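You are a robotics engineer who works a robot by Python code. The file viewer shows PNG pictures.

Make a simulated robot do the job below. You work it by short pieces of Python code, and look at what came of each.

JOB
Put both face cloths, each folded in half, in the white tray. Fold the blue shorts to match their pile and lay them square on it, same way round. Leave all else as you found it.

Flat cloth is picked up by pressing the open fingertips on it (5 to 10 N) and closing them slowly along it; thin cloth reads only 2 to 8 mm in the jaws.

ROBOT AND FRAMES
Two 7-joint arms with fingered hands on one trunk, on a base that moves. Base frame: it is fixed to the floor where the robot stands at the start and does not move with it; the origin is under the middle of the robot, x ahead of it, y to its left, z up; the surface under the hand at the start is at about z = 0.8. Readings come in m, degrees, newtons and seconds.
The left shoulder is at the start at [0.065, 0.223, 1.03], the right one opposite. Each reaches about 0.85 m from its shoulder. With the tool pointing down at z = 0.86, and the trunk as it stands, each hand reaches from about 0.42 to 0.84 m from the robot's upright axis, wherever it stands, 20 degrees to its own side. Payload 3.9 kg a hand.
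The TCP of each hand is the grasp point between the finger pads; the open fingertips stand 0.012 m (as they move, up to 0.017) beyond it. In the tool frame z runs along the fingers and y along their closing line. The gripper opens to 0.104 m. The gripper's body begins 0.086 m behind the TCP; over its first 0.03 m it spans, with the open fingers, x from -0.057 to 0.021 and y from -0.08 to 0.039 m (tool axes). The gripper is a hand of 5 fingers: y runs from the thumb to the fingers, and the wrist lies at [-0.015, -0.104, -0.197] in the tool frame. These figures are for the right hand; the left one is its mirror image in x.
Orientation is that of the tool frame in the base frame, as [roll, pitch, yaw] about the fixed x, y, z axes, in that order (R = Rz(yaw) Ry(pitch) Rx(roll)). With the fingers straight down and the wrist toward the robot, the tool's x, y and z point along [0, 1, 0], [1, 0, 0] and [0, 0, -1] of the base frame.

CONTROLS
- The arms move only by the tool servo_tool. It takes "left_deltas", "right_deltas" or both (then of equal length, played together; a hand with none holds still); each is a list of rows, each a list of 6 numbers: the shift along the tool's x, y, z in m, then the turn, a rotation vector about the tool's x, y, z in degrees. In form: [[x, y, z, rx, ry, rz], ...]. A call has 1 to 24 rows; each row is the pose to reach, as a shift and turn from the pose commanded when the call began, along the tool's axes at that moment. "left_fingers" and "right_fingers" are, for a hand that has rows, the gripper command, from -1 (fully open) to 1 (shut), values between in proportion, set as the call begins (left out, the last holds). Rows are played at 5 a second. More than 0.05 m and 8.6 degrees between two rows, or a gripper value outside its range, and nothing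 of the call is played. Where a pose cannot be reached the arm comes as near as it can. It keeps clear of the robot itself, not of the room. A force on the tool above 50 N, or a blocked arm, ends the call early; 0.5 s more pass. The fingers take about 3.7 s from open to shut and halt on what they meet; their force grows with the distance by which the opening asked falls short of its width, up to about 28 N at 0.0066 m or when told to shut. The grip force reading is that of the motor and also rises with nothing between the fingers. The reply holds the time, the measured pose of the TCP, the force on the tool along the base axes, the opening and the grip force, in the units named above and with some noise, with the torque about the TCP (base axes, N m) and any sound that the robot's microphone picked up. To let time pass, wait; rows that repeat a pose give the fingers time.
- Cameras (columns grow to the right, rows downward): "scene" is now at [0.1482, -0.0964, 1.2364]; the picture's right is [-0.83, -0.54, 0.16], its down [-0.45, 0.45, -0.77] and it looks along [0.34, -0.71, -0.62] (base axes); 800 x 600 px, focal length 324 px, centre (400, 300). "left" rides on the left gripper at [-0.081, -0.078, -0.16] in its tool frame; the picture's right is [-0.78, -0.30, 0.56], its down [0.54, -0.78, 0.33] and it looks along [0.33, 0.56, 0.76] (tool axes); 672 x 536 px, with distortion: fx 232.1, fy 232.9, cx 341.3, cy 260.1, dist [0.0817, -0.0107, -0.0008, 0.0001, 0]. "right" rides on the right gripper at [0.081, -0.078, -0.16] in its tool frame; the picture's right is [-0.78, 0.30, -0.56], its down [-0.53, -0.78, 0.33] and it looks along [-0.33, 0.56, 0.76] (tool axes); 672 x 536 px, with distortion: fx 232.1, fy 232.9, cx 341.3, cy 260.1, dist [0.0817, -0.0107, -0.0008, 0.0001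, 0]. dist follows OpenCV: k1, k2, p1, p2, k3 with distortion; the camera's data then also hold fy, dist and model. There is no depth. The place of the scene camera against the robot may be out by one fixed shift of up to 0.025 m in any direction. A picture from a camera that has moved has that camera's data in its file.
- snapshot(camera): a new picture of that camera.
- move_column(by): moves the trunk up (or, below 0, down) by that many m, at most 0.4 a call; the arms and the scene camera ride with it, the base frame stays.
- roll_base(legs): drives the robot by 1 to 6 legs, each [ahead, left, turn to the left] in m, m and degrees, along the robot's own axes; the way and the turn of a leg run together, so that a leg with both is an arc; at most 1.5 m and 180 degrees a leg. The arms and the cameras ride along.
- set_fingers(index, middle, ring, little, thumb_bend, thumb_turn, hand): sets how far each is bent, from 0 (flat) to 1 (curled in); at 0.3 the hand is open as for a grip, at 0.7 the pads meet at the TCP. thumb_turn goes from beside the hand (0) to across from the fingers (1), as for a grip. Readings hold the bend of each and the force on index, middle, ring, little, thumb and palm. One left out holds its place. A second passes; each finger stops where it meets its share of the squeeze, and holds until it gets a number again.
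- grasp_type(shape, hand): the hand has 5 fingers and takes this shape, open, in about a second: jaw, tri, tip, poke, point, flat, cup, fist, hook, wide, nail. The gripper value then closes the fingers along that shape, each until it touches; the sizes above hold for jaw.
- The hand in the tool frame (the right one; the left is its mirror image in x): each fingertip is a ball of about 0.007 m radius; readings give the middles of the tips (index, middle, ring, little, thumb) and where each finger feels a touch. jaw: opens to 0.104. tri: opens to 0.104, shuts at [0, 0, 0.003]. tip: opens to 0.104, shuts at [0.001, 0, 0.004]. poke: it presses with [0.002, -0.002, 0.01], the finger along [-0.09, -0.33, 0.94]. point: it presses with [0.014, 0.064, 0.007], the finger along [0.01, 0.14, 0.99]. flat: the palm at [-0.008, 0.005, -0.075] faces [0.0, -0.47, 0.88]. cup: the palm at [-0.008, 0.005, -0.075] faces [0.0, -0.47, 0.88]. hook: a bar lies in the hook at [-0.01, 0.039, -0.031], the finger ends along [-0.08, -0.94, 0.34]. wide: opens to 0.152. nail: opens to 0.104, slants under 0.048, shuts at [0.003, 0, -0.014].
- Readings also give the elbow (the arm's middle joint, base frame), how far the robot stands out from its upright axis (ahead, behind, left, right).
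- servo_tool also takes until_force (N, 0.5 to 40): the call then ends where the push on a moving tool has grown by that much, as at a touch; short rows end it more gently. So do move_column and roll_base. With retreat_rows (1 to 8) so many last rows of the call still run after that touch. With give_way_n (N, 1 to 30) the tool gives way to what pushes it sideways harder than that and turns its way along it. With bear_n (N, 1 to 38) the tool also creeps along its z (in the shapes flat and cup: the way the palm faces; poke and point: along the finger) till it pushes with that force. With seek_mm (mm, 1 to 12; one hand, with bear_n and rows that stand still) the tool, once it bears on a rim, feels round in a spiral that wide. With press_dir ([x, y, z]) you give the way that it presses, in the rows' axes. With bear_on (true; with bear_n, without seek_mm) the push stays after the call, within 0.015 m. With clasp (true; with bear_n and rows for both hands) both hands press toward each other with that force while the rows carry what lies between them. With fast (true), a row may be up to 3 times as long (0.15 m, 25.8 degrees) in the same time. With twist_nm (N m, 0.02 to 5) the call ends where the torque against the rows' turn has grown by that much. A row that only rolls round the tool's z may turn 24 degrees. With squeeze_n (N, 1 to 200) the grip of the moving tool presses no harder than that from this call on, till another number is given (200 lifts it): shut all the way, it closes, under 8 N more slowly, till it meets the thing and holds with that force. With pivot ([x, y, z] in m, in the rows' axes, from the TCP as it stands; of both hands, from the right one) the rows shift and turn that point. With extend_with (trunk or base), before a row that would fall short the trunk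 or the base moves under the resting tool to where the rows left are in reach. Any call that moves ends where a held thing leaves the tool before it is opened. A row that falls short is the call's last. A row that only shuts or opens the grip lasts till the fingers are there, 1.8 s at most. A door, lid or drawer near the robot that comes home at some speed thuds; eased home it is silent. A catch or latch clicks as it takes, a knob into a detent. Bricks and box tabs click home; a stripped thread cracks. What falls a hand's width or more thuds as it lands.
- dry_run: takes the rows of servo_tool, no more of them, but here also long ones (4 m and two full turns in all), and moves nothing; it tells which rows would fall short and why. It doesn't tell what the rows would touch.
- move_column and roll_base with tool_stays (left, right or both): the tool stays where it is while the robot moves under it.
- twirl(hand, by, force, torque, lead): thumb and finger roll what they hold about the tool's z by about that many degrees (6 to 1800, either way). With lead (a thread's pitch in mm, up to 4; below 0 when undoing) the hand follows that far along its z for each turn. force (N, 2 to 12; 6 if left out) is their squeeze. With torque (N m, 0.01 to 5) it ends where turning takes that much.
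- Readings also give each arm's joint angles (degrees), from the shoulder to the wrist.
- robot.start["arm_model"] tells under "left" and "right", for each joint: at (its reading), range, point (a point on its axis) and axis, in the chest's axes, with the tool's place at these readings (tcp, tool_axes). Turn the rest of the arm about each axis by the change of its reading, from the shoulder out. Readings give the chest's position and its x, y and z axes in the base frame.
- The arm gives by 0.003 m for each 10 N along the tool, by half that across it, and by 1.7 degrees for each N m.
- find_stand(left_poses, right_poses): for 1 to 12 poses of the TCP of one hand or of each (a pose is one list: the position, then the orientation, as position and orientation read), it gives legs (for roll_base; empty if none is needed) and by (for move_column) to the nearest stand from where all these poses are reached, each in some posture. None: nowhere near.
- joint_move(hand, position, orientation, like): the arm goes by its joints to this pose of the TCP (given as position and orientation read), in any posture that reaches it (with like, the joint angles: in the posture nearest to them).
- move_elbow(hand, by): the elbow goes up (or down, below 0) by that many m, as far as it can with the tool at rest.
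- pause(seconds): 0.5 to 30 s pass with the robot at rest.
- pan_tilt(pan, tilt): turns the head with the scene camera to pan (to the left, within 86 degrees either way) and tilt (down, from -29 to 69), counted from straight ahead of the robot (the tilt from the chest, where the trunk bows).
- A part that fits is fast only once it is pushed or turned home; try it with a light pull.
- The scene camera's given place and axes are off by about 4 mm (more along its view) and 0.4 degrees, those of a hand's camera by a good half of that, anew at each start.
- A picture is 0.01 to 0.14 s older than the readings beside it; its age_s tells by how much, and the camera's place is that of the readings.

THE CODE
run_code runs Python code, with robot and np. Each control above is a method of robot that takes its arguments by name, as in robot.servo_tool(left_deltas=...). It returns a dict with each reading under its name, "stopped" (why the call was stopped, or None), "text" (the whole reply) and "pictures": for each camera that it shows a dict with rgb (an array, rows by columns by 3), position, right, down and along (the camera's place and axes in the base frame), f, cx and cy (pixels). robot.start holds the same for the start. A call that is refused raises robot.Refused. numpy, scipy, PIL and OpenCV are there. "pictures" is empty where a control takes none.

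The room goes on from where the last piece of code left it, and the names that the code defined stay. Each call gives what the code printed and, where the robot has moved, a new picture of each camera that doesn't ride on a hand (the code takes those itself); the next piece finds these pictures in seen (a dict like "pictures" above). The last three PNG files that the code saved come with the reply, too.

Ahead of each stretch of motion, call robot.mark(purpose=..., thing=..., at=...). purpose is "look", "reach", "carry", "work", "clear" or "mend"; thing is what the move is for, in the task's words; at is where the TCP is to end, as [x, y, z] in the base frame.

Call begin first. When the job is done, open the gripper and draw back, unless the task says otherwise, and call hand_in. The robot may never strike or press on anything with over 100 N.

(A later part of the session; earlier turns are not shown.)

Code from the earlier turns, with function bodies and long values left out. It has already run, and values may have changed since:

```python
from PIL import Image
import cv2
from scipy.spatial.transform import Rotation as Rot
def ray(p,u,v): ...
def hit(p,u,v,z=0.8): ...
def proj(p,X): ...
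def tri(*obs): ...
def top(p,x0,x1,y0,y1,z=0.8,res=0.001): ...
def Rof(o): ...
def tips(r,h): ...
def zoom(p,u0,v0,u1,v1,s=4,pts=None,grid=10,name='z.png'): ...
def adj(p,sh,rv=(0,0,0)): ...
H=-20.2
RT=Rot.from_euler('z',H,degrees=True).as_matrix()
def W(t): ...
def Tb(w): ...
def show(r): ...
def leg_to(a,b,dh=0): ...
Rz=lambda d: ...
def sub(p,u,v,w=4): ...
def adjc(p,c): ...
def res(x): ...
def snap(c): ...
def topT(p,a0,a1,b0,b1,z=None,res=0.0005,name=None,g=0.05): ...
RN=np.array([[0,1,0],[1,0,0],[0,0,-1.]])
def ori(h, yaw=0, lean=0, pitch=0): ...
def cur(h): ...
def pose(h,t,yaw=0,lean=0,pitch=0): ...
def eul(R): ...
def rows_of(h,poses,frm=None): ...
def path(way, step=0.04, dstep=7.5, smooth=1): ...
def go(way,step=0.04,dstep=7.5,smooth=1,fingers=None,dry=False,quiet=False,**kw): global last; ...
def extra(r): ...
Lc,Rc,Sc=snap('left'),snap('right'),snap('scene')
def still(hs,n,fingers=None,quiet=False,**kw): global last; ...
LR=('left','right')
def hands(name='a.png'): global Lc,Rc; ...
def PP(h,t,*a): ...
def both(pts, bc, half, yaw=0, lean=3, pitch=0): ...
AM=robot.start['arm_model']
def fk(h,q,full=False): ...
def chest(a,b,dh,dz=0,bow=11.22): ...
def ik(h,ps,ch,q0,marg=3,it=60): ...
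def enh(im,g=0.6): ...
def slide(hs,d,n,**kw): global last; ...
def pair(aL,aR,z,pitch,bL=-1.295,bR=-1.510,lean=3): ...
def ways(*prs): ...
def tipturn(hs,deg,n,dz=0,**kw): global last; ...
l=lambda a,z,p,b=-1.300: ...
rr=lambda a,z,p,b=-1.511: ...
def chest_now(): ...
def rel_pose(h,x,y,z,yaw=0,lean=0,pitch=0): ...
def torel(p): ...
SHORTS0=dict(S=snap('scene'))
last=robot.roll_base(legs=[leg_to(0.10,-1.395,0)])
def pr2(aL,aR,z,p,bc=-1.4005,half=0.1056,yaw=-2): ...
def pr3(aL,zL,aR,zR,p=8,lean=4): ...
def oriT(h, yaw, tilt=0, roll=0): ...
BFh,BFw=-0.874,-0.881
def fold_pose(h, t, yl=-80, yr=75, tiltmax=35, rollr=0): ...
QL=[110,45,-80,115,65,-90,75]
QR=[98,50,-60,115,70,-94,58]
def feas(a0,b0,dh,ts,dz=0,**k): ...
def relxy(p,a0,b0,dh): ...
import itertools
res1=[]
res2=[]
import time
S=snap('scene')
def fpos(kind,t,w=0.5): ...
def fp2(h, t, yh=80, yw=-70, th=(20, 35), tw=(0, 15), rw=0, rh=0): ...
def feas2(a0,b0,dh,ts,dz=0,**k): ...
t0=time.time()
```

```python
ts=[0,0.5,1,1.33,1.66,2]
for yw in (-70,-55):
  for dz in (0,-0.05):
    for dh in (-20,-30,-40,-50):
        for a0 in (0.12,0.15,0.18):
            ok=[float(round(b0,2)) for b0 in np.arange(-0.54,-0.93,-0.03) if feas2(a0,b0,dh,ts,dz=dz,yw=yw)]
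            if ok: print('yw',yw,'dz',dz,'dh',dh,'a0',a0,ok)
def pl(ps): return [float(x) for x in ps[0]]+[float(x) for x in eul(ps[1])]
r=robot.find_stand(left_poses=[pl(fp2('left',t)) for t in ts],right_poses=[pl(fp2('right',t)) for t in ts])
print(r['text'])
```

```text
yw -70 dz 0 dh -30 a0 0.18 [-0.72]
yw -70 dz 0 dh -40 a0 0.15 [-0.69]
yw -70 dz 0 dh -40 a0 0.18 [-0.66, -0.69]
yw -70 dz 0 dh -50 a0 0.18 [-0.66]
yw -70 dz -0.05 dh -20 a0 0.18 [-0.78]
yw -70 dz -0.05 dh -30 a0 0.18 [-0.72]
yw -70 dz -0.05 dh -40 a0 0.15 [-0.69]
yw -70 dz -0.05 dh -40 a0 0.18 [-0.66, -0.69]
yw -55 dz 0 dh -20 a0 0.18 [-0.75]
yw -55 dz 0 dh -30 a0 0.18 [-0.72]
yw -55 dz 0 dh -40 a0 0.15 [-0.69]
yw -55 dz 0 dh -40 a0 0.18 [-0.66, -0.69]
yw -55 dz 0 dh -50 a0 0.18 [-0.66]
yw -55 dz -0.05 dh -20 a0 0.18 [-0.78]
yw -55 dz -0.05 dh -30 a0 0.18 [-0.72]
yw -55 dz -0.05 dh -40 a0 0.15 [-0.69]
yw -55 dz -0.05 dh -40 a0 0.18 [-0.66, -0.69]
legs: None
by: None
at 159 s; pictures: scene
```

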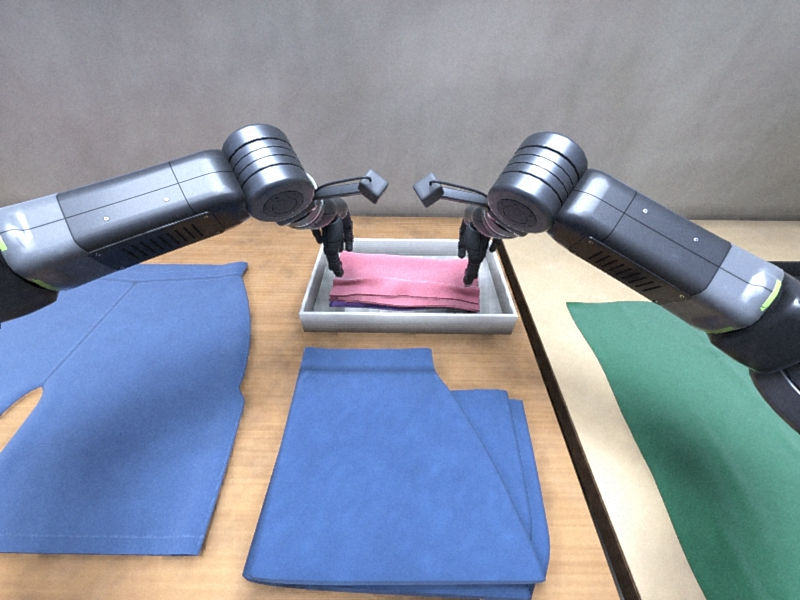

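```python
def virt(ps,st):
    a0,b0,dh=st; bx,by_,bh=last['robot x, y, heading']
    Rc_=Rz(H+dh); Rn=Rz(bh); M=Rn@Rc_.T
    return np.array([bx,by_,0])+M@(ps[0]-W([a0,b0,0])),M@ps[1]
def up(ps,dz): return ps[0]+[0,0,dz],ps[1]
def dryv(seq,show_=True):
    # seq: list of (stand,{'left':pose,'right':pose})
    rows={h:rows_of(h,[virt(w[h],st) for st,w in seq]) for h in ('left','right')}
    try: r=robot.dry_run(left_deltas=rows['left'],right_deltas=rows['right'])
    except robot.Refused as e: print('refused',e); return None
    if show_: print('   ',r['text'].replace('\n',' | ')[:900])
    return r
def FW(t,dz=0,**k): return {h:up(fp2(h,t,**k),dz) for h in ('left','right')}
for s1,s2 in (((0.12,-0.66,-30),(0.12,-0.88,-30)),((0.12,-0.60,-45),(0.10,-0.82,-45)),((0.13,-0.75,-15),(0.12,-0.98,-15)),((0.15,-0.69,-40),(0.15,-0.69,-40))):
    seq=[(s1,FW(0,0.08))]+[(s1,FW(t)) for t in (0,0.25,0.5,0.75,1)]+[(s2,FW(t)) for t in (1,1.25,1.5,1.75,2)]
    print(s1,s2); t0=time.time(); r=dryv(seq); print(time.time()-t0)
```

```text
(0.12, -0.66, -30) (0.12, -0.88, -30)
    every row is in reach | left fingertips at the last pose, as now bent (base frame): [[0.348, -1.399, 0.811], [0.362, -1.39, 0.813], [0.377, -1.384, 0.817], [0.392, -1.381, 0.831], [0.323, -1.345, 0.828]] | right fingertips at the last pose, as now bent (base frame): [[-0.068, -1.518, 0.838], [-0.051, -1.516, 0.837], [-0.034, -1.518, 0.838], [-0.017, -1.523, 0.848], [-0.063, -1.568, 0.803]]
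0.18916940689086914
(0.12, -0.6, -45) (0.1, -0.82, -45)
    every row is in reach | left fingertips at the last pose, as now bent (base frame): [[0.385, -1.254, 0.812], [0.396, -1.242, 0.814], [0.408, -1.232, 0.818], [0.423, -1.225, 0.831], [0.346, -1.208, 0.828]] | right fingertips at the last pose, as now bent (base frame): [[0.014, -1.476, 0.838], [0.03, -1.471, 0.837], [0.047, -1.468, 0.838], [0.064, -1.468, 0.848], [0.031, -1.524, 0.803]]
0.20958924293518066
(0.13, -0.75, -15) (0.12, -0.98, -15)
    every row is in reach | left fingertips at the last pose, as now bent (base frame): [[0.314, -1.486, 0.811], [0.33, -1.481, 0.813], [0.346, -1.478, 0.817], [0.361, -1.48, 0.831], [0.304, -1.427, 0.828]] | right fingertips at the last pose, as now bent (base frame): [[-0.118, -1.492, 0.838], [-0.102, -1.496, 0.836], [-0.085, -1.502, 0.838], [-0.071, -1.51, 0.848], [-0.127, -1.543, 0.803]]
0.17803096771240234
(0.15, -0.69, -40) (0.15, -0.69, -40)
    right hand would fall short: row 1 (row 1: the arm would meet the other arm; short by 0.01 m and 2.0 degrees; another posture of the arm reaches the last pose; with extend_with the robot looks for a place from which the rows are in reach) | left fingertips at the last pose, as now bent (base frame): [[0.386, -1.461, 0.811], [0.398, -1.449, 0.813], [0.412, -1.44, 0.817], [0.426, -1.435, 0.831], [0.352, -1.411, 0.828]] | right fingertips at the last pose, as now bent (base frame): [[-0.003, -1.649, 0.838], [0.013, -1.645, 0.837], [0.031, -1.644, 0.838], [0.048, -1.646, 0.848], [0.01, -1.699, 0.803]]
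0.6919560432434082
at 159 s; pictures: scene
```

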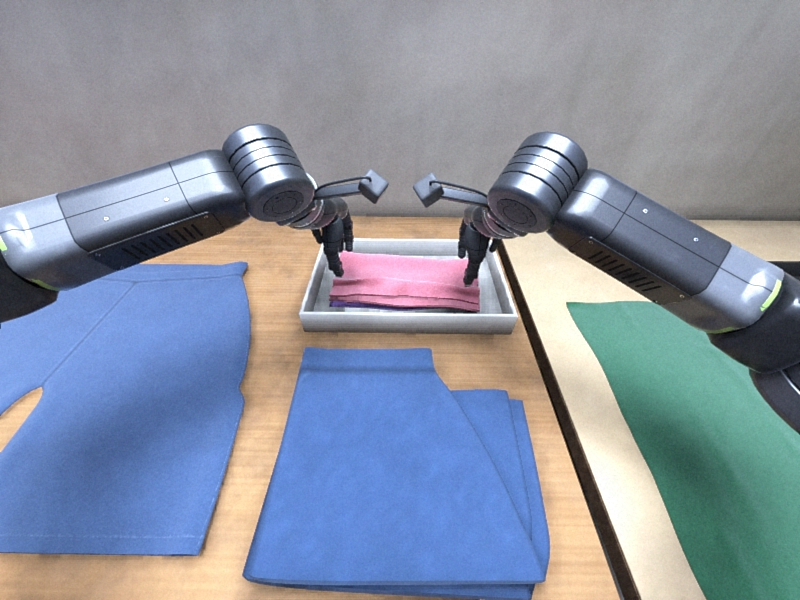

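```python
def fpos(kind,t,w=0.5):
    a,r,bf=(0.395,0.262,BFh) if kind=='hem' else (0.818,0.155,BFw)
    if t<=1: x,z=r*(1-t),r*t*0.97
    else:
        ph=np.radians(90*(2-t)); rho=r*(w+(1-w)/(np.cos(ph)+np.sin(ph))); x,z=-rho*np.cos(ph),rho*np.sin(ph)*0.97
    return np.array([a,bf+x,0.815+z+0.004*t])
def fp2(h,t,yh=88,yw=-85,th=(20,15),tw=(0,5),rw=8,rh=0,db=0):
    if h=='right': return W(fpos('hem',t)+[0,db,0]),oriT(h,yh,np.interp(t,[0,1,2],[0,*th]),rh)
    return W(fpos('w',t)+[0,db,0]),oriT(h,yw,np.interp(t,[0,1,2],[0,*tw]),rw)
import io,contextlib
def okv(seq):
    r=dryv(seq,False); return r is not None and r['text'].startswith('every row')
res={}
t0=time.time()
for dh in (-15,-25,-35):
    for a0 in (0.09,0.12,0.15):
        ok=[]
        for b0 in np.arange(-0.57,-0.82,-0.03):
            s1=(a0,b0,dh)
            if not feas2(a0,b0,dh,[0,0.5,1]): continue
            seq=[(s1,FW(0,0.08,db=0.025)),(s1,FW(0,db=0.025))]+[(s1,FW(t)) for t in (0,0.25,0.5,0.75,1)]
            ok.append((float(round(b0,2)),okv(seq)))
        print('lift',dh,a0,ok)
print(time.time()-t0)
```

```text
lift -15 0.09 [(-0.78, True), (-0.81, True)]
lift -15 0.12 [(-0.72, True), (-0.75, True), (-0.78, True), (-0.81, True)]
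lift -15 0.15 [(-0.66, True), (-0.69, True), (-0.72, True), (-0.75, True), (-0.78, True), (-0.81, True)]
lift -25 0.09 [(-0.69, True), (-0.72, True), (-0.75, True)]
lift -25 0.12 [(-0.63, True), (-0.66, True), (-0.69, True), (-0.72, True), (-0.75, True)]
lift -25 0.15 [(-0.6, True), (-0.63, True), (-0.66, True), (-0.69, True), (-0.72, True), (-0.75, True)]
lift -35 0.09 [(-0.6, True), (-0.63, True), (-0.66, True), (-0.69, True), (-0.72, False)]
lift -35 0.12 [(-0.57, True), (-0.6, True), (-0.63, True), (-0.66, True), (-0.69, True), (-0.72, True)]
lift -35 0.15 [(-0.57, True), (-0.6, True), (-0.63, True), (-0.66, True), (-0.69, True), (-0.72, False)]
9.444959878921509
at 159 s; pictures: scene
```

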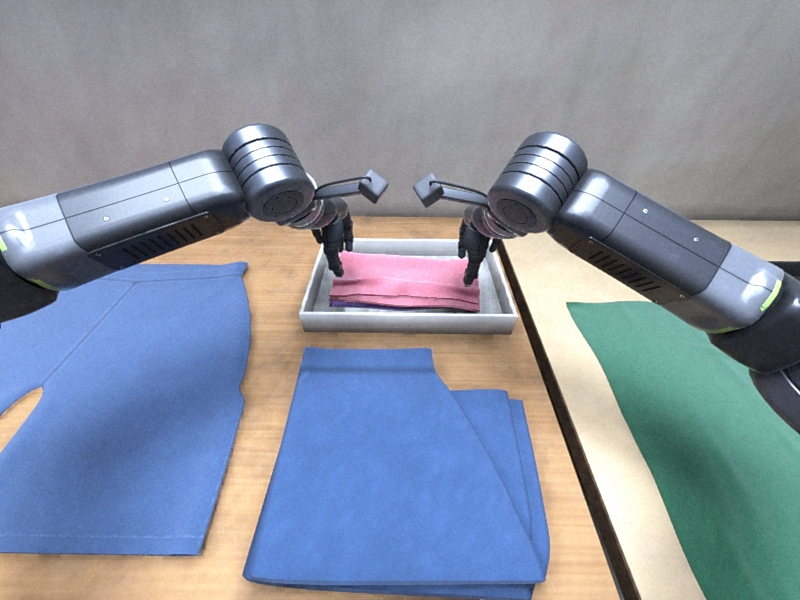

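```python
s1=(0.12,-0.70,-25)
t0=time.time()
for dh in (-15,-25):
    for a0 in (0.09,0.12):
        ok=[]
        for b0 in np.arange(-0.78,-1.1,-0.04):
            s2=(a0,b0,dh)
            if not feas2(a0,b0,dh,[1,1.5,2]): continue
            seq=[(s1,FW(0,0.08,db=0.025)),(s1,FW(0,db=0.025))]+[(s1,FW(t)) for t in (0,0.5,1)]+[(s2,FW(t)) for t in (1,1.25,1.5,1.75,2)]+[(s2,FW(2,db=-0.09)),(s2,FW(2,0.06,db=-0.10))]
            ok.append((float(round(b0,2)),okv(seq)))
        print('lay',dh,a0,ok)
print(time.time()-t0)
for st,ts in ((s1,[0,0.5,1]),((0.12,-0.96,-25),[1,1.5,2])):
    ch=chest(*st)
    for h,q in (('left',QL),('right',QR)):
        for t in ts:
            q,e=ik(h,fp2(h,t),ch,q); P_,Rt,ax,pt=fk(h,q,True)
            print(st,h,t,q.round(),round(e,4),'rel',relxy(fp2(h,t)[0],*st).round(2),'elbow',Tb(ch[0]+ch[1]@pt[3]).round(2))
```

```text
lay -15 0.09 [(-0.9, False), (-0.94, False), (-0.98, False), (-1.02, True), (-1.06, True), (-1.1, False)]
lay -15 0.12 [(-0.86, False), (-0.9, False), (-0.94, False), (-0.98, True), (-1.02, True), (-1.06, True), (-1.1, True)]
lay -25 0.09 [(-0.82, False), (-0.86, False), (-0.9, False), (-0.94, True), (-0.98, True), (-1.02, True), (-1.06, True), (-1.1, True)]
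lay -25 0.12 [(-0.78, False), (-0.82, False), (-0.86, False), (-0.9, True), (-0.94, True), (-0.98, True), (-1.02, True), (-1.06, True), (-1.1, True)]
15.938840627670288
(0.12, -0.7, -25) left 0 [ 93.  49. -79.  73. 102. -59. -44.] 0.0 rel [0.64 0.27 0.81] elbow [ 0.58 -0.41  1.  ]
(0.12, -0.7, -25) left 0.5 [102.  37. -79.  65. 101. -65. -37.] 0.0 rel [0.68 0.2  0.89] elbow [ 0.6  -0.47  1.04]
(0.12, -0.7, -25) left 1 [110.  21. -78.  46. 101. -71. -38.] 0.0001 rel [0.71 0.13 0.97] elbow [ 0.6  -0.56  1.08]
(0.12, -0.7, -25) right 0 [ 85.  -6. -83. 112.  76. -67.   3.] 0.0 rel [0.21 0.2  0.81] elbow [ 0.39 -1.01  0.94]
(0.12, -0.7, -25) right 0.5 [ 89.  18. -60. 123. 103. -72.  -9.] 0.0 rel [0.27 0.08 0.94] elbow [ 0.33 -1.14  0.98]
(0.12, -0.7, -25) right 1 [ 92.  33. -39. 111. 130. -84. -22.] 0.0001 rel [ 0.32 -0.04  1.07] elbow [ 0.27 -1.2   1.  ]
(0.12, -0.96, -25) left 1 [106.  57. -72.  70. 107. -81. -48.] 0.0 rel [0.6  0.37 0.97] elbow [ 0.56 -0.62  1.05]
(0.12, -0.96, -25) left 1.5 [102.  48. -76.  71. 101. -72. -40.] 0.0 rel [0.64 0.28 0.91] elbow [ 0.58 -0.67  1.04]
(0.12, -0.96, -25) left 2 [ 96.  39. -80.  68.  96. -63. -37.] 0.0 rel [0.66 0.23 0.82] elbow [ 0.6  -0.72  1.01]
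(0.12, -0.96, -25) right 1 [102.  -4. -53. 108. 101. -67.   4.] 0.0001 rel [0.21 0.19 1.07] elbow [ 0.4  -1.29  1.05]
(0.12, -0.96, -25) right 1.5 [ 83.  22. -49. 123. 108. -74. -14.] 0.0 rel [0.28 0.05 0.97] elbow [ 0.31 -1.41  0.95]
(0.12, -0.96, -25) right 2 [ 60.  41. -50. 123. 106. -76. -44.] 0.0 rel [ 0.32 -0.04  0.82] elbow [ 0.18 -1.46  0.87]
at 159 s; pictures: scene
```

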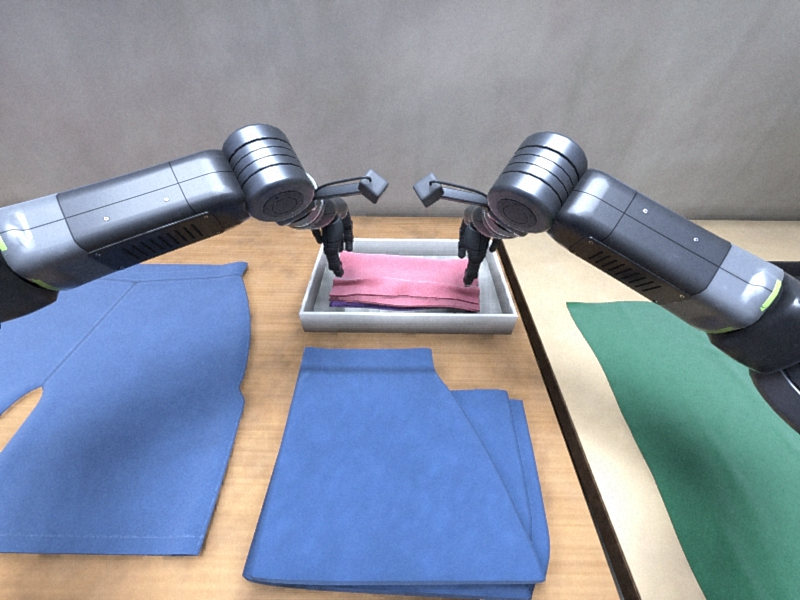

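```python
robot.mark(purpose='reach',thing='blue shorts',at=W([0.395,-0.59,0.82]).round(3).tolist())
leg=leg_to(0.12,-0.70,-25); print(leg)
last=robot.roll_base(legs=[leg]); show(last); extra(last)
last=robot.pan_tilt(pan=0,tilt=47); show(last)
S=snap('scene'); S_a=S
topT(S,0.28,0.95,-1.3,-0.45,res=0.001,name='b.png')
hands('a.png')
```

```text
[-0.12918500743857933, 0.6749235670204162, -25.400000000000006]
t 162.6 stopped None | base [ 0.1203 -0.6893] -25.2
  left [ 0.7398 -0.8958  0.8945] [176.0, 4.0, 40.8] F [0.5, 0.3, 0.4] w 0.047 g 0.1 ff [0.0, 0.0, 0.0, 0.0, 0.0, 0.0] q [104.6, 28.7, -84.5, 88.6, 59.6, -71.7, 61.2] el [ 0.6  -0.51  1.05]
  right [ 0.6377 -1.0738  0.8941] [176.2, -4.0, 41.4] F [0.1, 0.4, 0.0] w 0.0466 g 0.1 ff [0.0, 0.1, 0.0, 0.0, 0.1, 0.0] q [92.8, 33.5, -67.7, 95.8, 49.8, -84.9, 60.8] el [ 0.27 -1.19  0.99]
t 163.8 stopped None | base [ 0.1204 -0.6893] -25.2
  left [ 0.74   -0.895   0.8947] [176.0, 4.0, 40.9] F [0.5, 0.0, 0.4] w 0.047 g 0.1 ff [0.1, 0.0, 0.0, 0.1, 0.0, 0.0] q [104.6, 28.7, -84.5, 88.6, 59.6, -71.7, 61.2] el [ 0.6  -0.51  1.05]
  right [ 0.6379 -1.0731  0.8945] [176.1, -3.9, 41.4] F [0.3, 0.2, 0.2] w 0.0466 g 0.1 ff [0.0, 0.1, 0.0, 0.0, 0.0, 0.0] q [92.8, 33.5, -67.7, 95.8, 49.8, -84.9, 60.8] el [ 0.27 -1.19  0.99]
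at 164 s; pictures: scene, b.png, a.png
```

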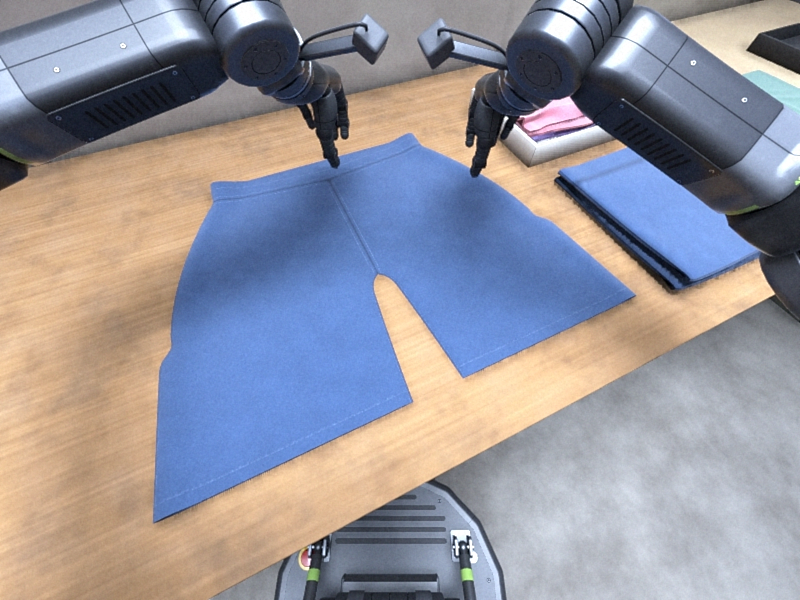

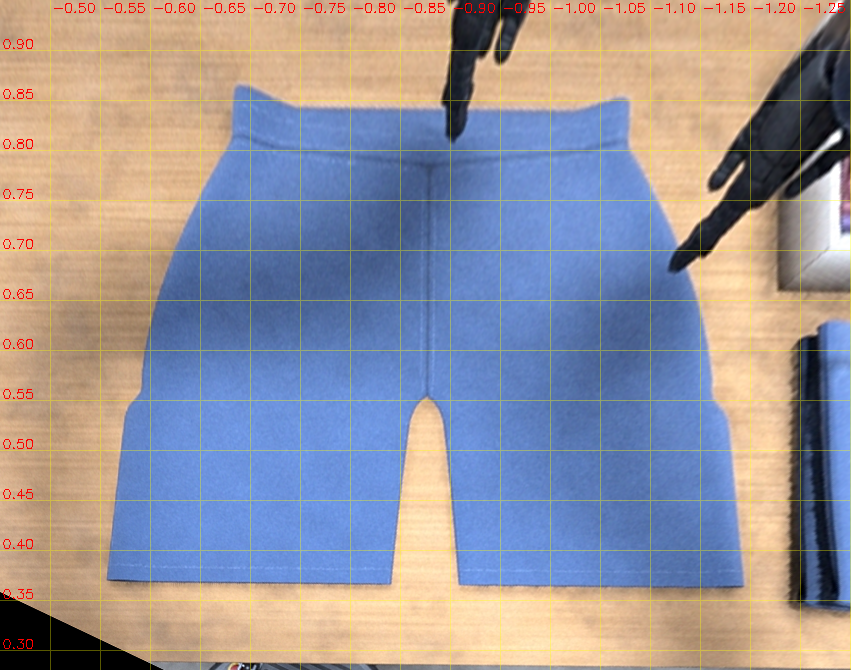

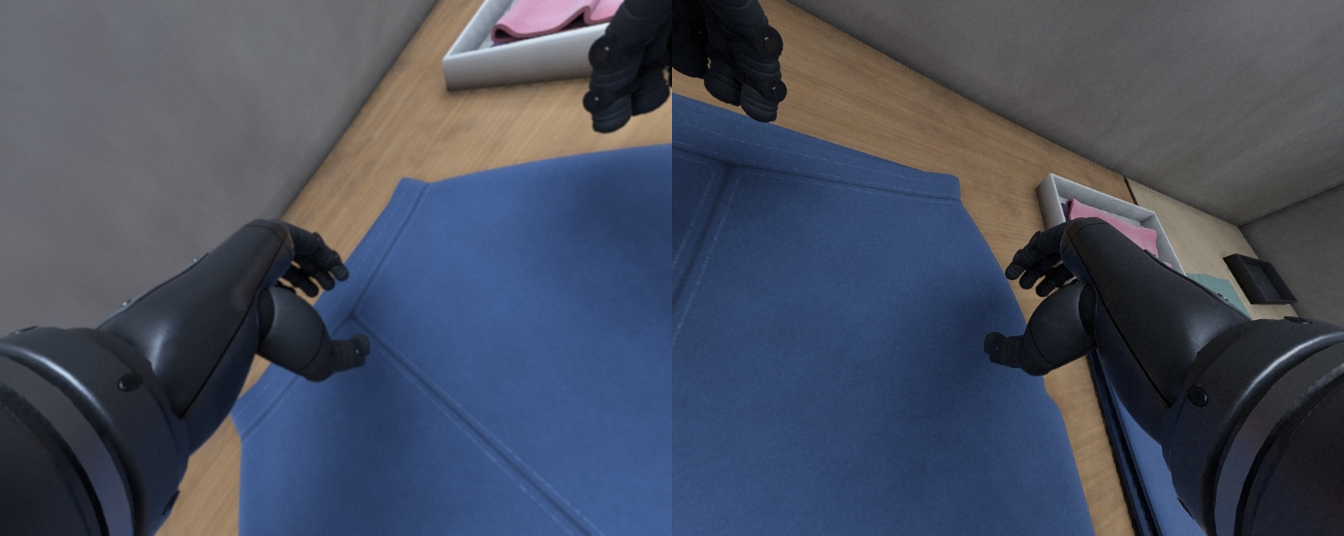

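```python
for n,(u,v,z) in dict(hemL=(153,521.5,0.803),inL=(412,401.5,0.803),inR=(464,377.5,0.803),hemR=(635,295.5,0.803),crotch=(379,273.5,0.803),seamtop=(330,180,0.803)).items():
    print(n,Tb(hit(S,u,v,z)).round(4))
zoom(S,540,130,780,310,5,name='a.png')
topT(S,0.76,0.90,-0.80,-0.64,z=0.815,res=0.00025,name='b.png',g=0.02)
topT(S,0.34,0.48,-0.68,-0.52,res=0.00025,name='c.png',g=0.02)
```

```text
hemL [ 0.3715 -0.5564  0.803 ]
inL [ 0.3665 -0.8399  0.803 ]
inR [ 0.3651 -0.9104  0.803 ]
hemR [ 0.3636 -1.1922  0.803 ]
crotch [ 0.5535 -0.8786  0.803 ]
seamtop [ 0.7819 -0.8813  0.803 ]
at 164 s; pictures: a.png, b.png, c.png
```

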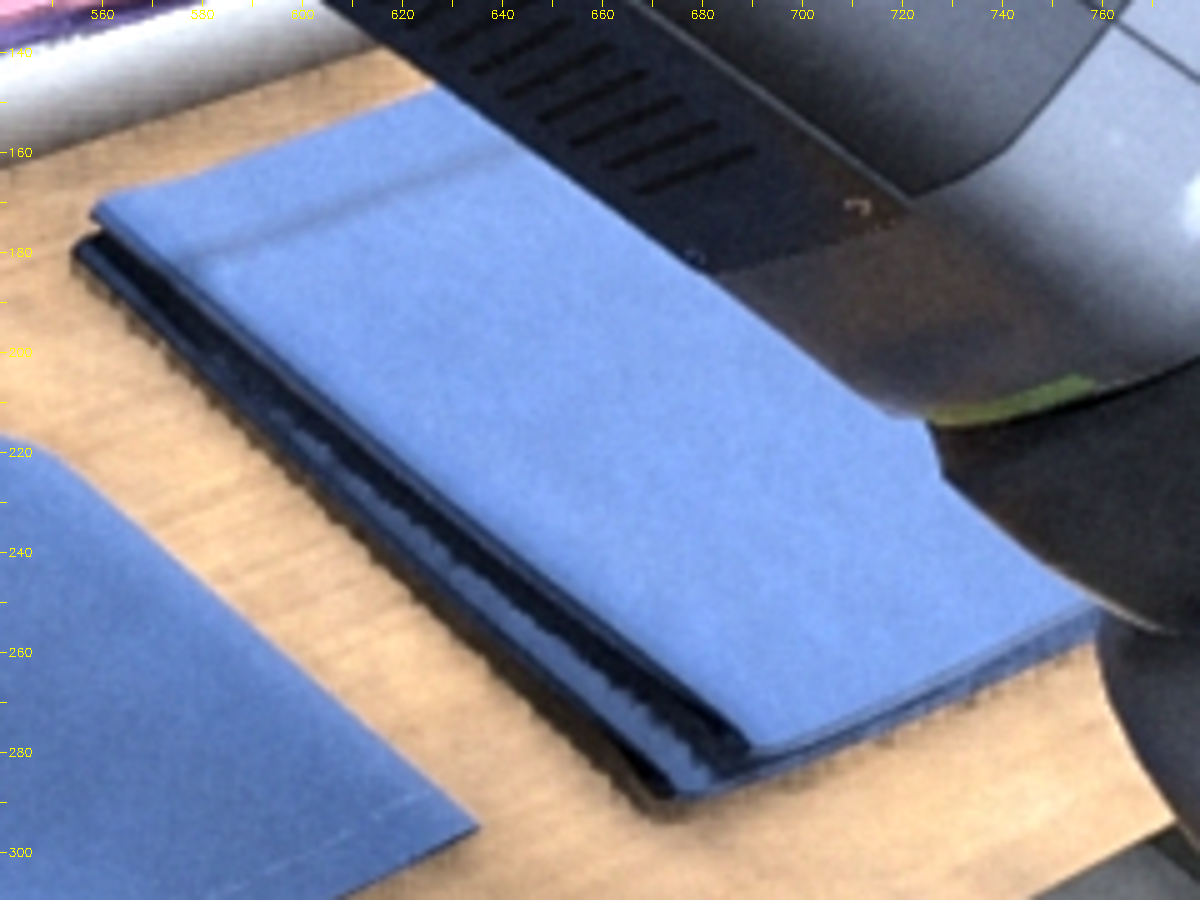

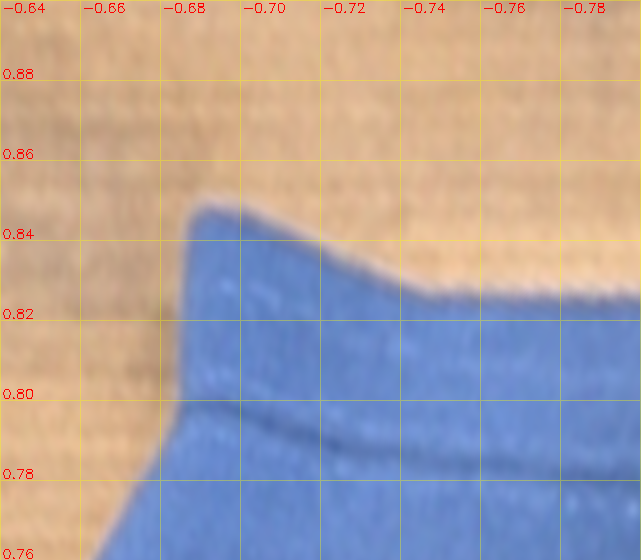

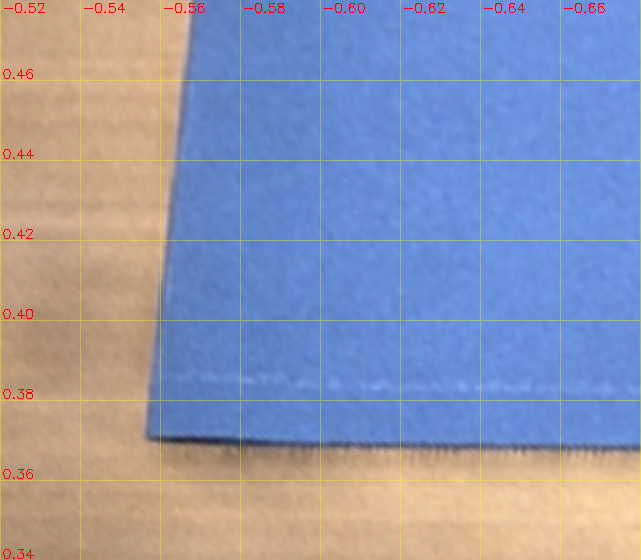

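```python
PH=np.array([0.395,-0.5915]); PW=np.array([0.818,-0.7035])
RH0=oriT('right',87,0,0); RW0=oriT('left',-86,0,7)
way={'left':[(W([0.805,-0.725,0.885]),oriT('left',-78,0,6)),(W([*PW,0.84]),RW0)],
     'right':[(W([0.405,-0.625,0.885]),oriT('right',78,0,0)),(W([*PH,0.84]),RH0)]}
r=go(way,dry=True)
if r['text'].startswith('every row'):
    robot.mark(purpose='reach',thing='blue shorts',at=W([*PH,0.817]).round(3).tolist())
    go(way,step=0.04,dstep=8,fingers={'left':0.06,'right':0.21})
    for h in ('left','right'): print(h,Tb(tips(last,h)).round(4))
    hands('a.png')
```

```text
16 rows: every row is in reach
left fingertips at the last pose, as now bent (base frame): [[0.511, -0.971, 0.835], [0.527, -0.975, 0.837], [0.542, -0.98, 0.842], [0.555, -0.986, 0.857], [0.534, -0.913, 0.837]]
right fingertips at the last pose, as now bent (base frame): [[0.173, -0.661, 0.836], [0.189, -0.667, 0.836], [0.205, -0.674, 0.84], [0.22, -0.678, 0.852], [0.155, -0.72, 0.837]]
t 167.4 stopped None | base [ 0.1204 -0.6893] -25.2
  left [ 0.8183 -0.7032  0.8405] [179.3, -7.1, -16.4] F [0.3, -0.4, 0.4] w 0.0485 g 0.0 ff [0.1, 0.1, 0.0, 0.0, 0.0, 0.0] q [93.8, 50.2, -74.9, 72.9, 102.8, -64.6, -45.4] el [ 0.58 -0.39  1.  ]
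  right [ 0.3952 -0.5912  0.8401] [180.0, 0.2, 156.9] F [0.1, 0.1, -0.2] w 0.0414 g 0.0 ff [0.1, 0.0, 0.1, 0.0, 0.0, 0.1] q [98.4, -7.7, -86.1, 111.9, 83.4, -58.5, 8.4] el [ 0.4  -1.    1.01]
  >> left joints allow a turn about the tool's z of: [60.0, -210.0] | right joints allow a turn about the tool's z of: [40.0, -70.0]
left [[ 0.8149 -0.7342  0.8361]
 [ 0.831  -0.7336  0.8385]
 [ 0.8484 -0.7335  0.8436]
 [ 0.8616 -0.7341  0.8582]
 [ 0.8168 -0.6716  0.837 ]]
right [[ 0.3905 -0.5628  0.8362]
 [ 0.407  -0.5637  0.8364]
 [ 0.4241 -0.5633  0.8406]
 [ 0.4395 -0.5629  0.8521]
 [ 0.3937 -0.6192  0.837 ]]
at 167 s; pictures: scene, a.png
```

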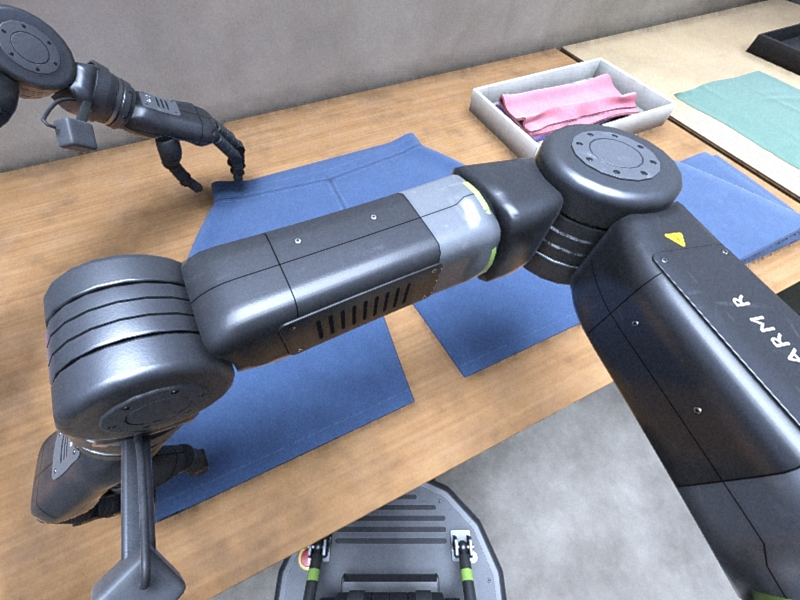

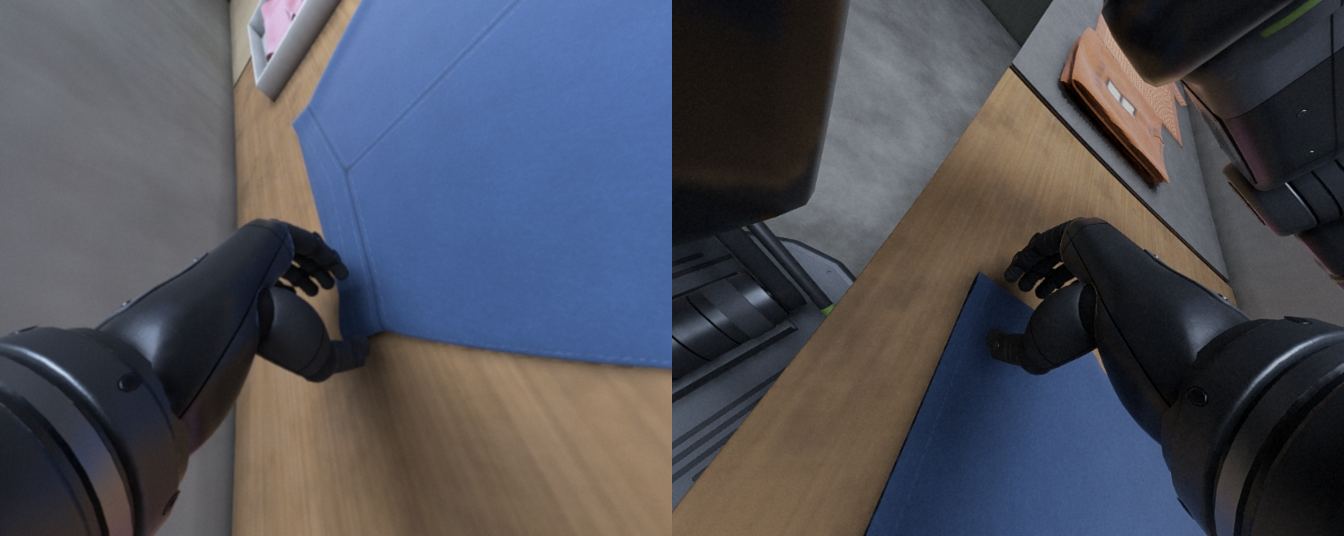

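```python
def marks(im,pts,a1,b1,res):
    for a,b in pts: cv2.circle(im,(int((b1-b)/res),int((a1-a)/res)),int(0.007/res),(255,0,0),1)
    return im
im1=marks(topT(Lc,0.76,0.90,-0.80,-0.64,z=0.808,res=0.00025,g=0.02),Tb(tips(last,'left'))[:,:2],0.90,-0.64,0.00025)
im2=marks(topT(Rc,0.34,0.48,-0.68,-0.52,res=0.00025,g=0.02),Tb(tips(last,'right'))[:,:2],0.48,-0.52,0.00025)
Image.fromarray(enh(np.hstack([im1,im2])) if False else np.clip(np.hstack([im1,im2])*1.5,0,255).astype(np.uint8)).save('a.png')
zoom(np.clip(Lc['rgb']*1.6,0,255).astype(np.uint8),280,220,440,400,5,name='b.png')
```

```text
at 167 s; pictures: a.png, b.png
```

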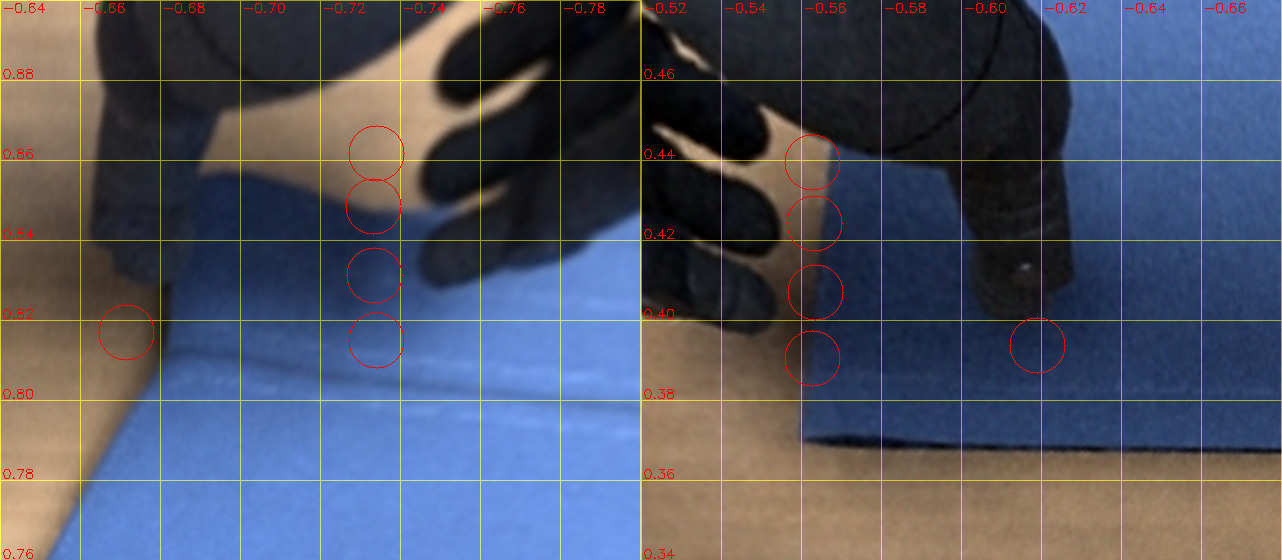

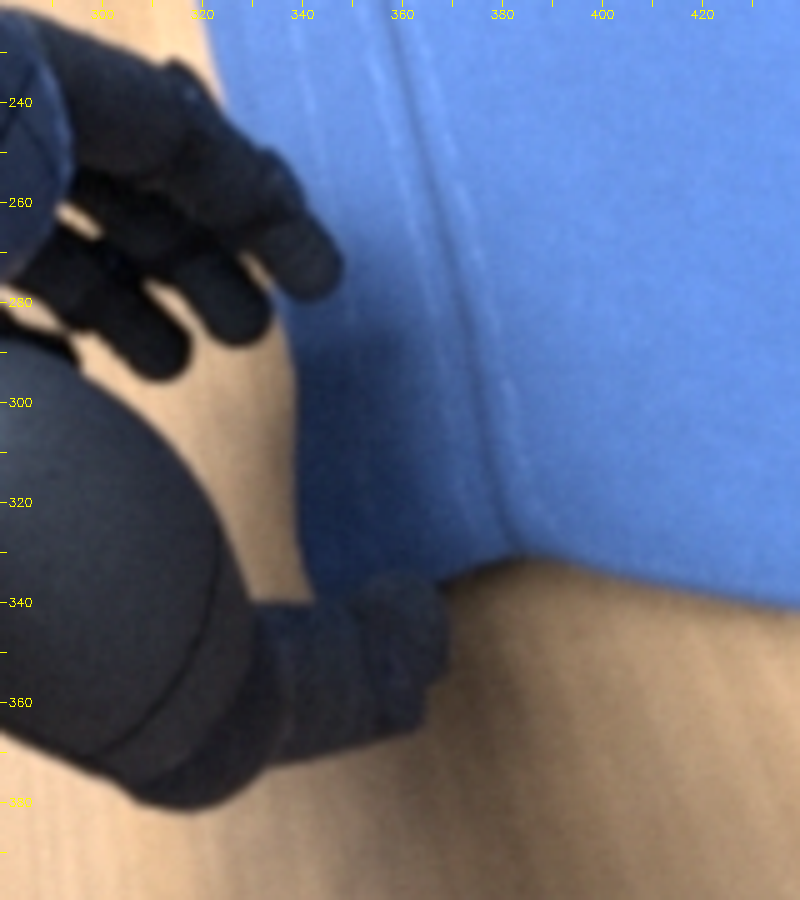

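```python
PH=np.array([0.395,-0.5965]); PW=np.array([0.824,-0.7035])
robot.mark(purpose='reach',thing='blue shorts',at=W([*PH,0.812]).round(3).tolist())
go({'left':[(W([*PW,0.818]),RW0)],'right':[(W([*PH,0.817]),RH0)]},step=0.008,quiet=True)
still(['left','right'],5,bear_n=6.5)
for h in ('left','right'): print(h,Tb(tips(last,h)).round(4)[[0,1,2,4]].tolist())
hands('a.png')
```

```text
t 170.3 stopped None | base [ 0.1203 -0.6893] -25.2
  left [ 0.8242 -0.7044  0.8137] [179.2, -7.1, -15.9] F [-1.1, 1.5, 6.3] w 0.0481 g 0.0 ff [0.1, 0.0, 0.1, 0.0, 0.0, 0.0] q [90.8, 49.1, -74.7, 70.7, 102.3, -62.2, -47.4] el [ 0.58 -0.4   0.99]
  right [ 0.3954 -0.5957  0.8135] [179.8, -0.2, 156.8] F [0.7, -0.1, 7.7] w 0.0425 g 0.0 ff [0.0, 0.0, 0.0, 0.0, 0.1, 0.1] q [95.5, -6.5, -89.2, 112.1, 80.6, -56.6, 7.5] el [ 0.4  -1.01  0.99]
  >> left_mean force: [-0.35, 0.49, 3.22] | right_mean force: [0.53, -0.02, 4.77] | left joints allow a turn about the tool's z of: [50.0, -200.0] | right joints allow a turn about the tool's z of: [50.0, -70.0]
left [[0.8211, -0.7355, 0.8093], [0.8372, -0.7348, 0.8117], [0.8546, -0.7344, 0.8168], [0.8224, -0.6728, 0.8101]]
right [[0.3908, -0.5673, 0.8097], [0.4073, -0.5682, 0.8099], [0.4244, -0.5679, 0.8139], [0.3939, -0.6237, 0.8103]]
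at 170 s; pictures: scene, a.png
```

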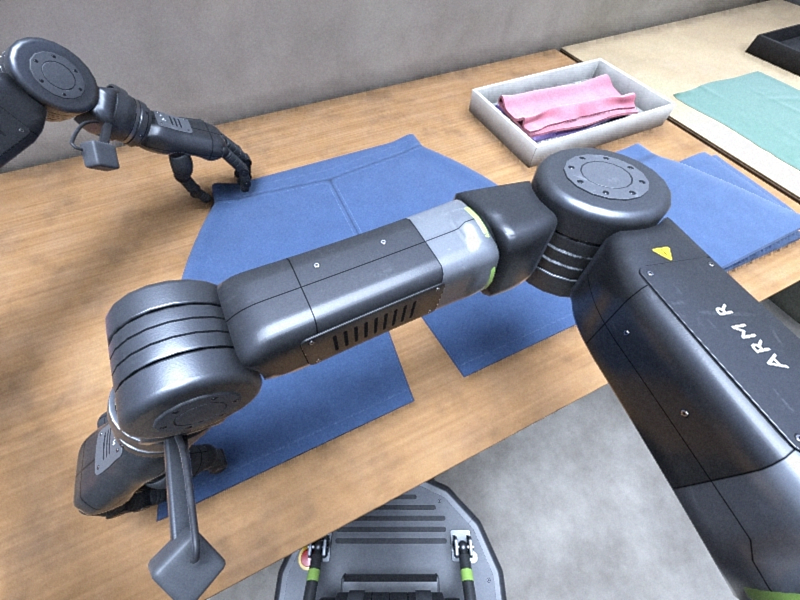

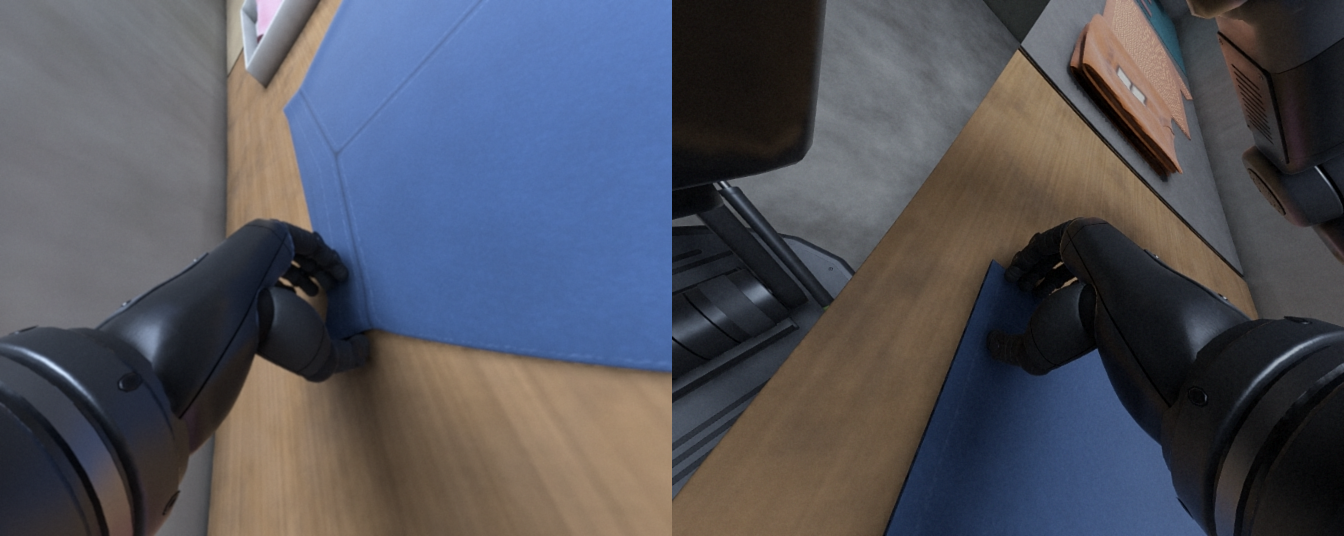

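```python
def pinch_slide(dv,nmove,n,bear=6.5):
    global last
    a={}
    for h in dv:
        p,R=cur(h)
        a[h+'_deltas']=rows_of(h,[(p+W(dv[h])*min(1,(i+1)/nmove[h]),R) for i in range(n)]); a[h+'_fingers']=1
    last=robot.servo_tool(**a,bear_n=bear); show(last); extra(last)
pinch_slide({'left':[0,-0.020,0],'right':[0,-0.018,0]},{'left':8,'right':7},11)
for h in ('left','right'): print(h,np.array(last[h+'_fingertips']).round(4).tolist(),Tb(tips(last,h)).round(4)[[0,1,2,4]].tolist())
hands('a.png')
Image.fromarray(np.hstack([cv2.resize(np.clip(c['rgb'][200:400,240:440]*1.7,0,255).astype(np.uint8),None,fx=3,fy=3,interpolation=cv2.INTER_CUBIC) for c in (Lc,Rc)])).save('b.png')
```

```text
t 172.9 stopped None | base [ 0.1203 -0.6893] -25.2
  left [ 0.8245 -0.7248  0.8141] [179.4, -7.1, -16.0] F [0.6, 0.5, 6.8] w 0.0015 g 27.7 ff [0.0, 0.1, 0.0, 0.0, 0.1, 0.1] q [91.2, 46.3, -74.8, 69.3, 101.0, -62.1, -45.8] el [ 0.58 -0.41  0.99]
  right [ 0.3956 -0.6146  0.8152] [179.8, -0.1, 156.9] F [0.5, -1.6, 8.5] w 0.0 g 28.5 ff [0.0, 0.0, 0.1, 0.1, 0.1, 0.0] q [95.4, -3.1, -88.7, 114.4, 81.5, -56.8, 6.1] el [ 0.4  -1.02  0.99]
  >> left_mean force: [0.08, 0.75, 6.53] | right_mean force: [0.63, 0.71, 7.58] | left joints allow a turn about the tool's z of: [50.0, -190.0] | right joints allow a turn about the tool's z of: [50.0, -80.0]
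left [[-0.004, 0.009, 0.0036], [0.0079, 0.0061, 0.0053], [0.0265, 0.0017, -0.0002], [0.0432, 0.0041, -0.0118], [-0.0007, -0.007, 0.0034]] [[0.8216, -0.7341, 0.8101], [0.8334, -0.7303, 0.8099], [0.8508, -0.7246, 0.8176], [0.8237, -0.7179, 0.8106]]
right [[0.0045, 0.0039, 0.0043], [-0.0109, 0.005, 0.0041], [-0.0266, -0.0004, 0.0007], [-0.0426, 0.0002, -0.012], [-0.0019, -0.0097, 0.0028]] [[0.3913, -0.6104, 0.8109], [0.4068, -0.6101, 0.8111], [0.4222, -0.6163, 0.8145], [0.3971, -0.6244, 0.8124]]
at 173 s; pictures: scene, a.png, b.png
```

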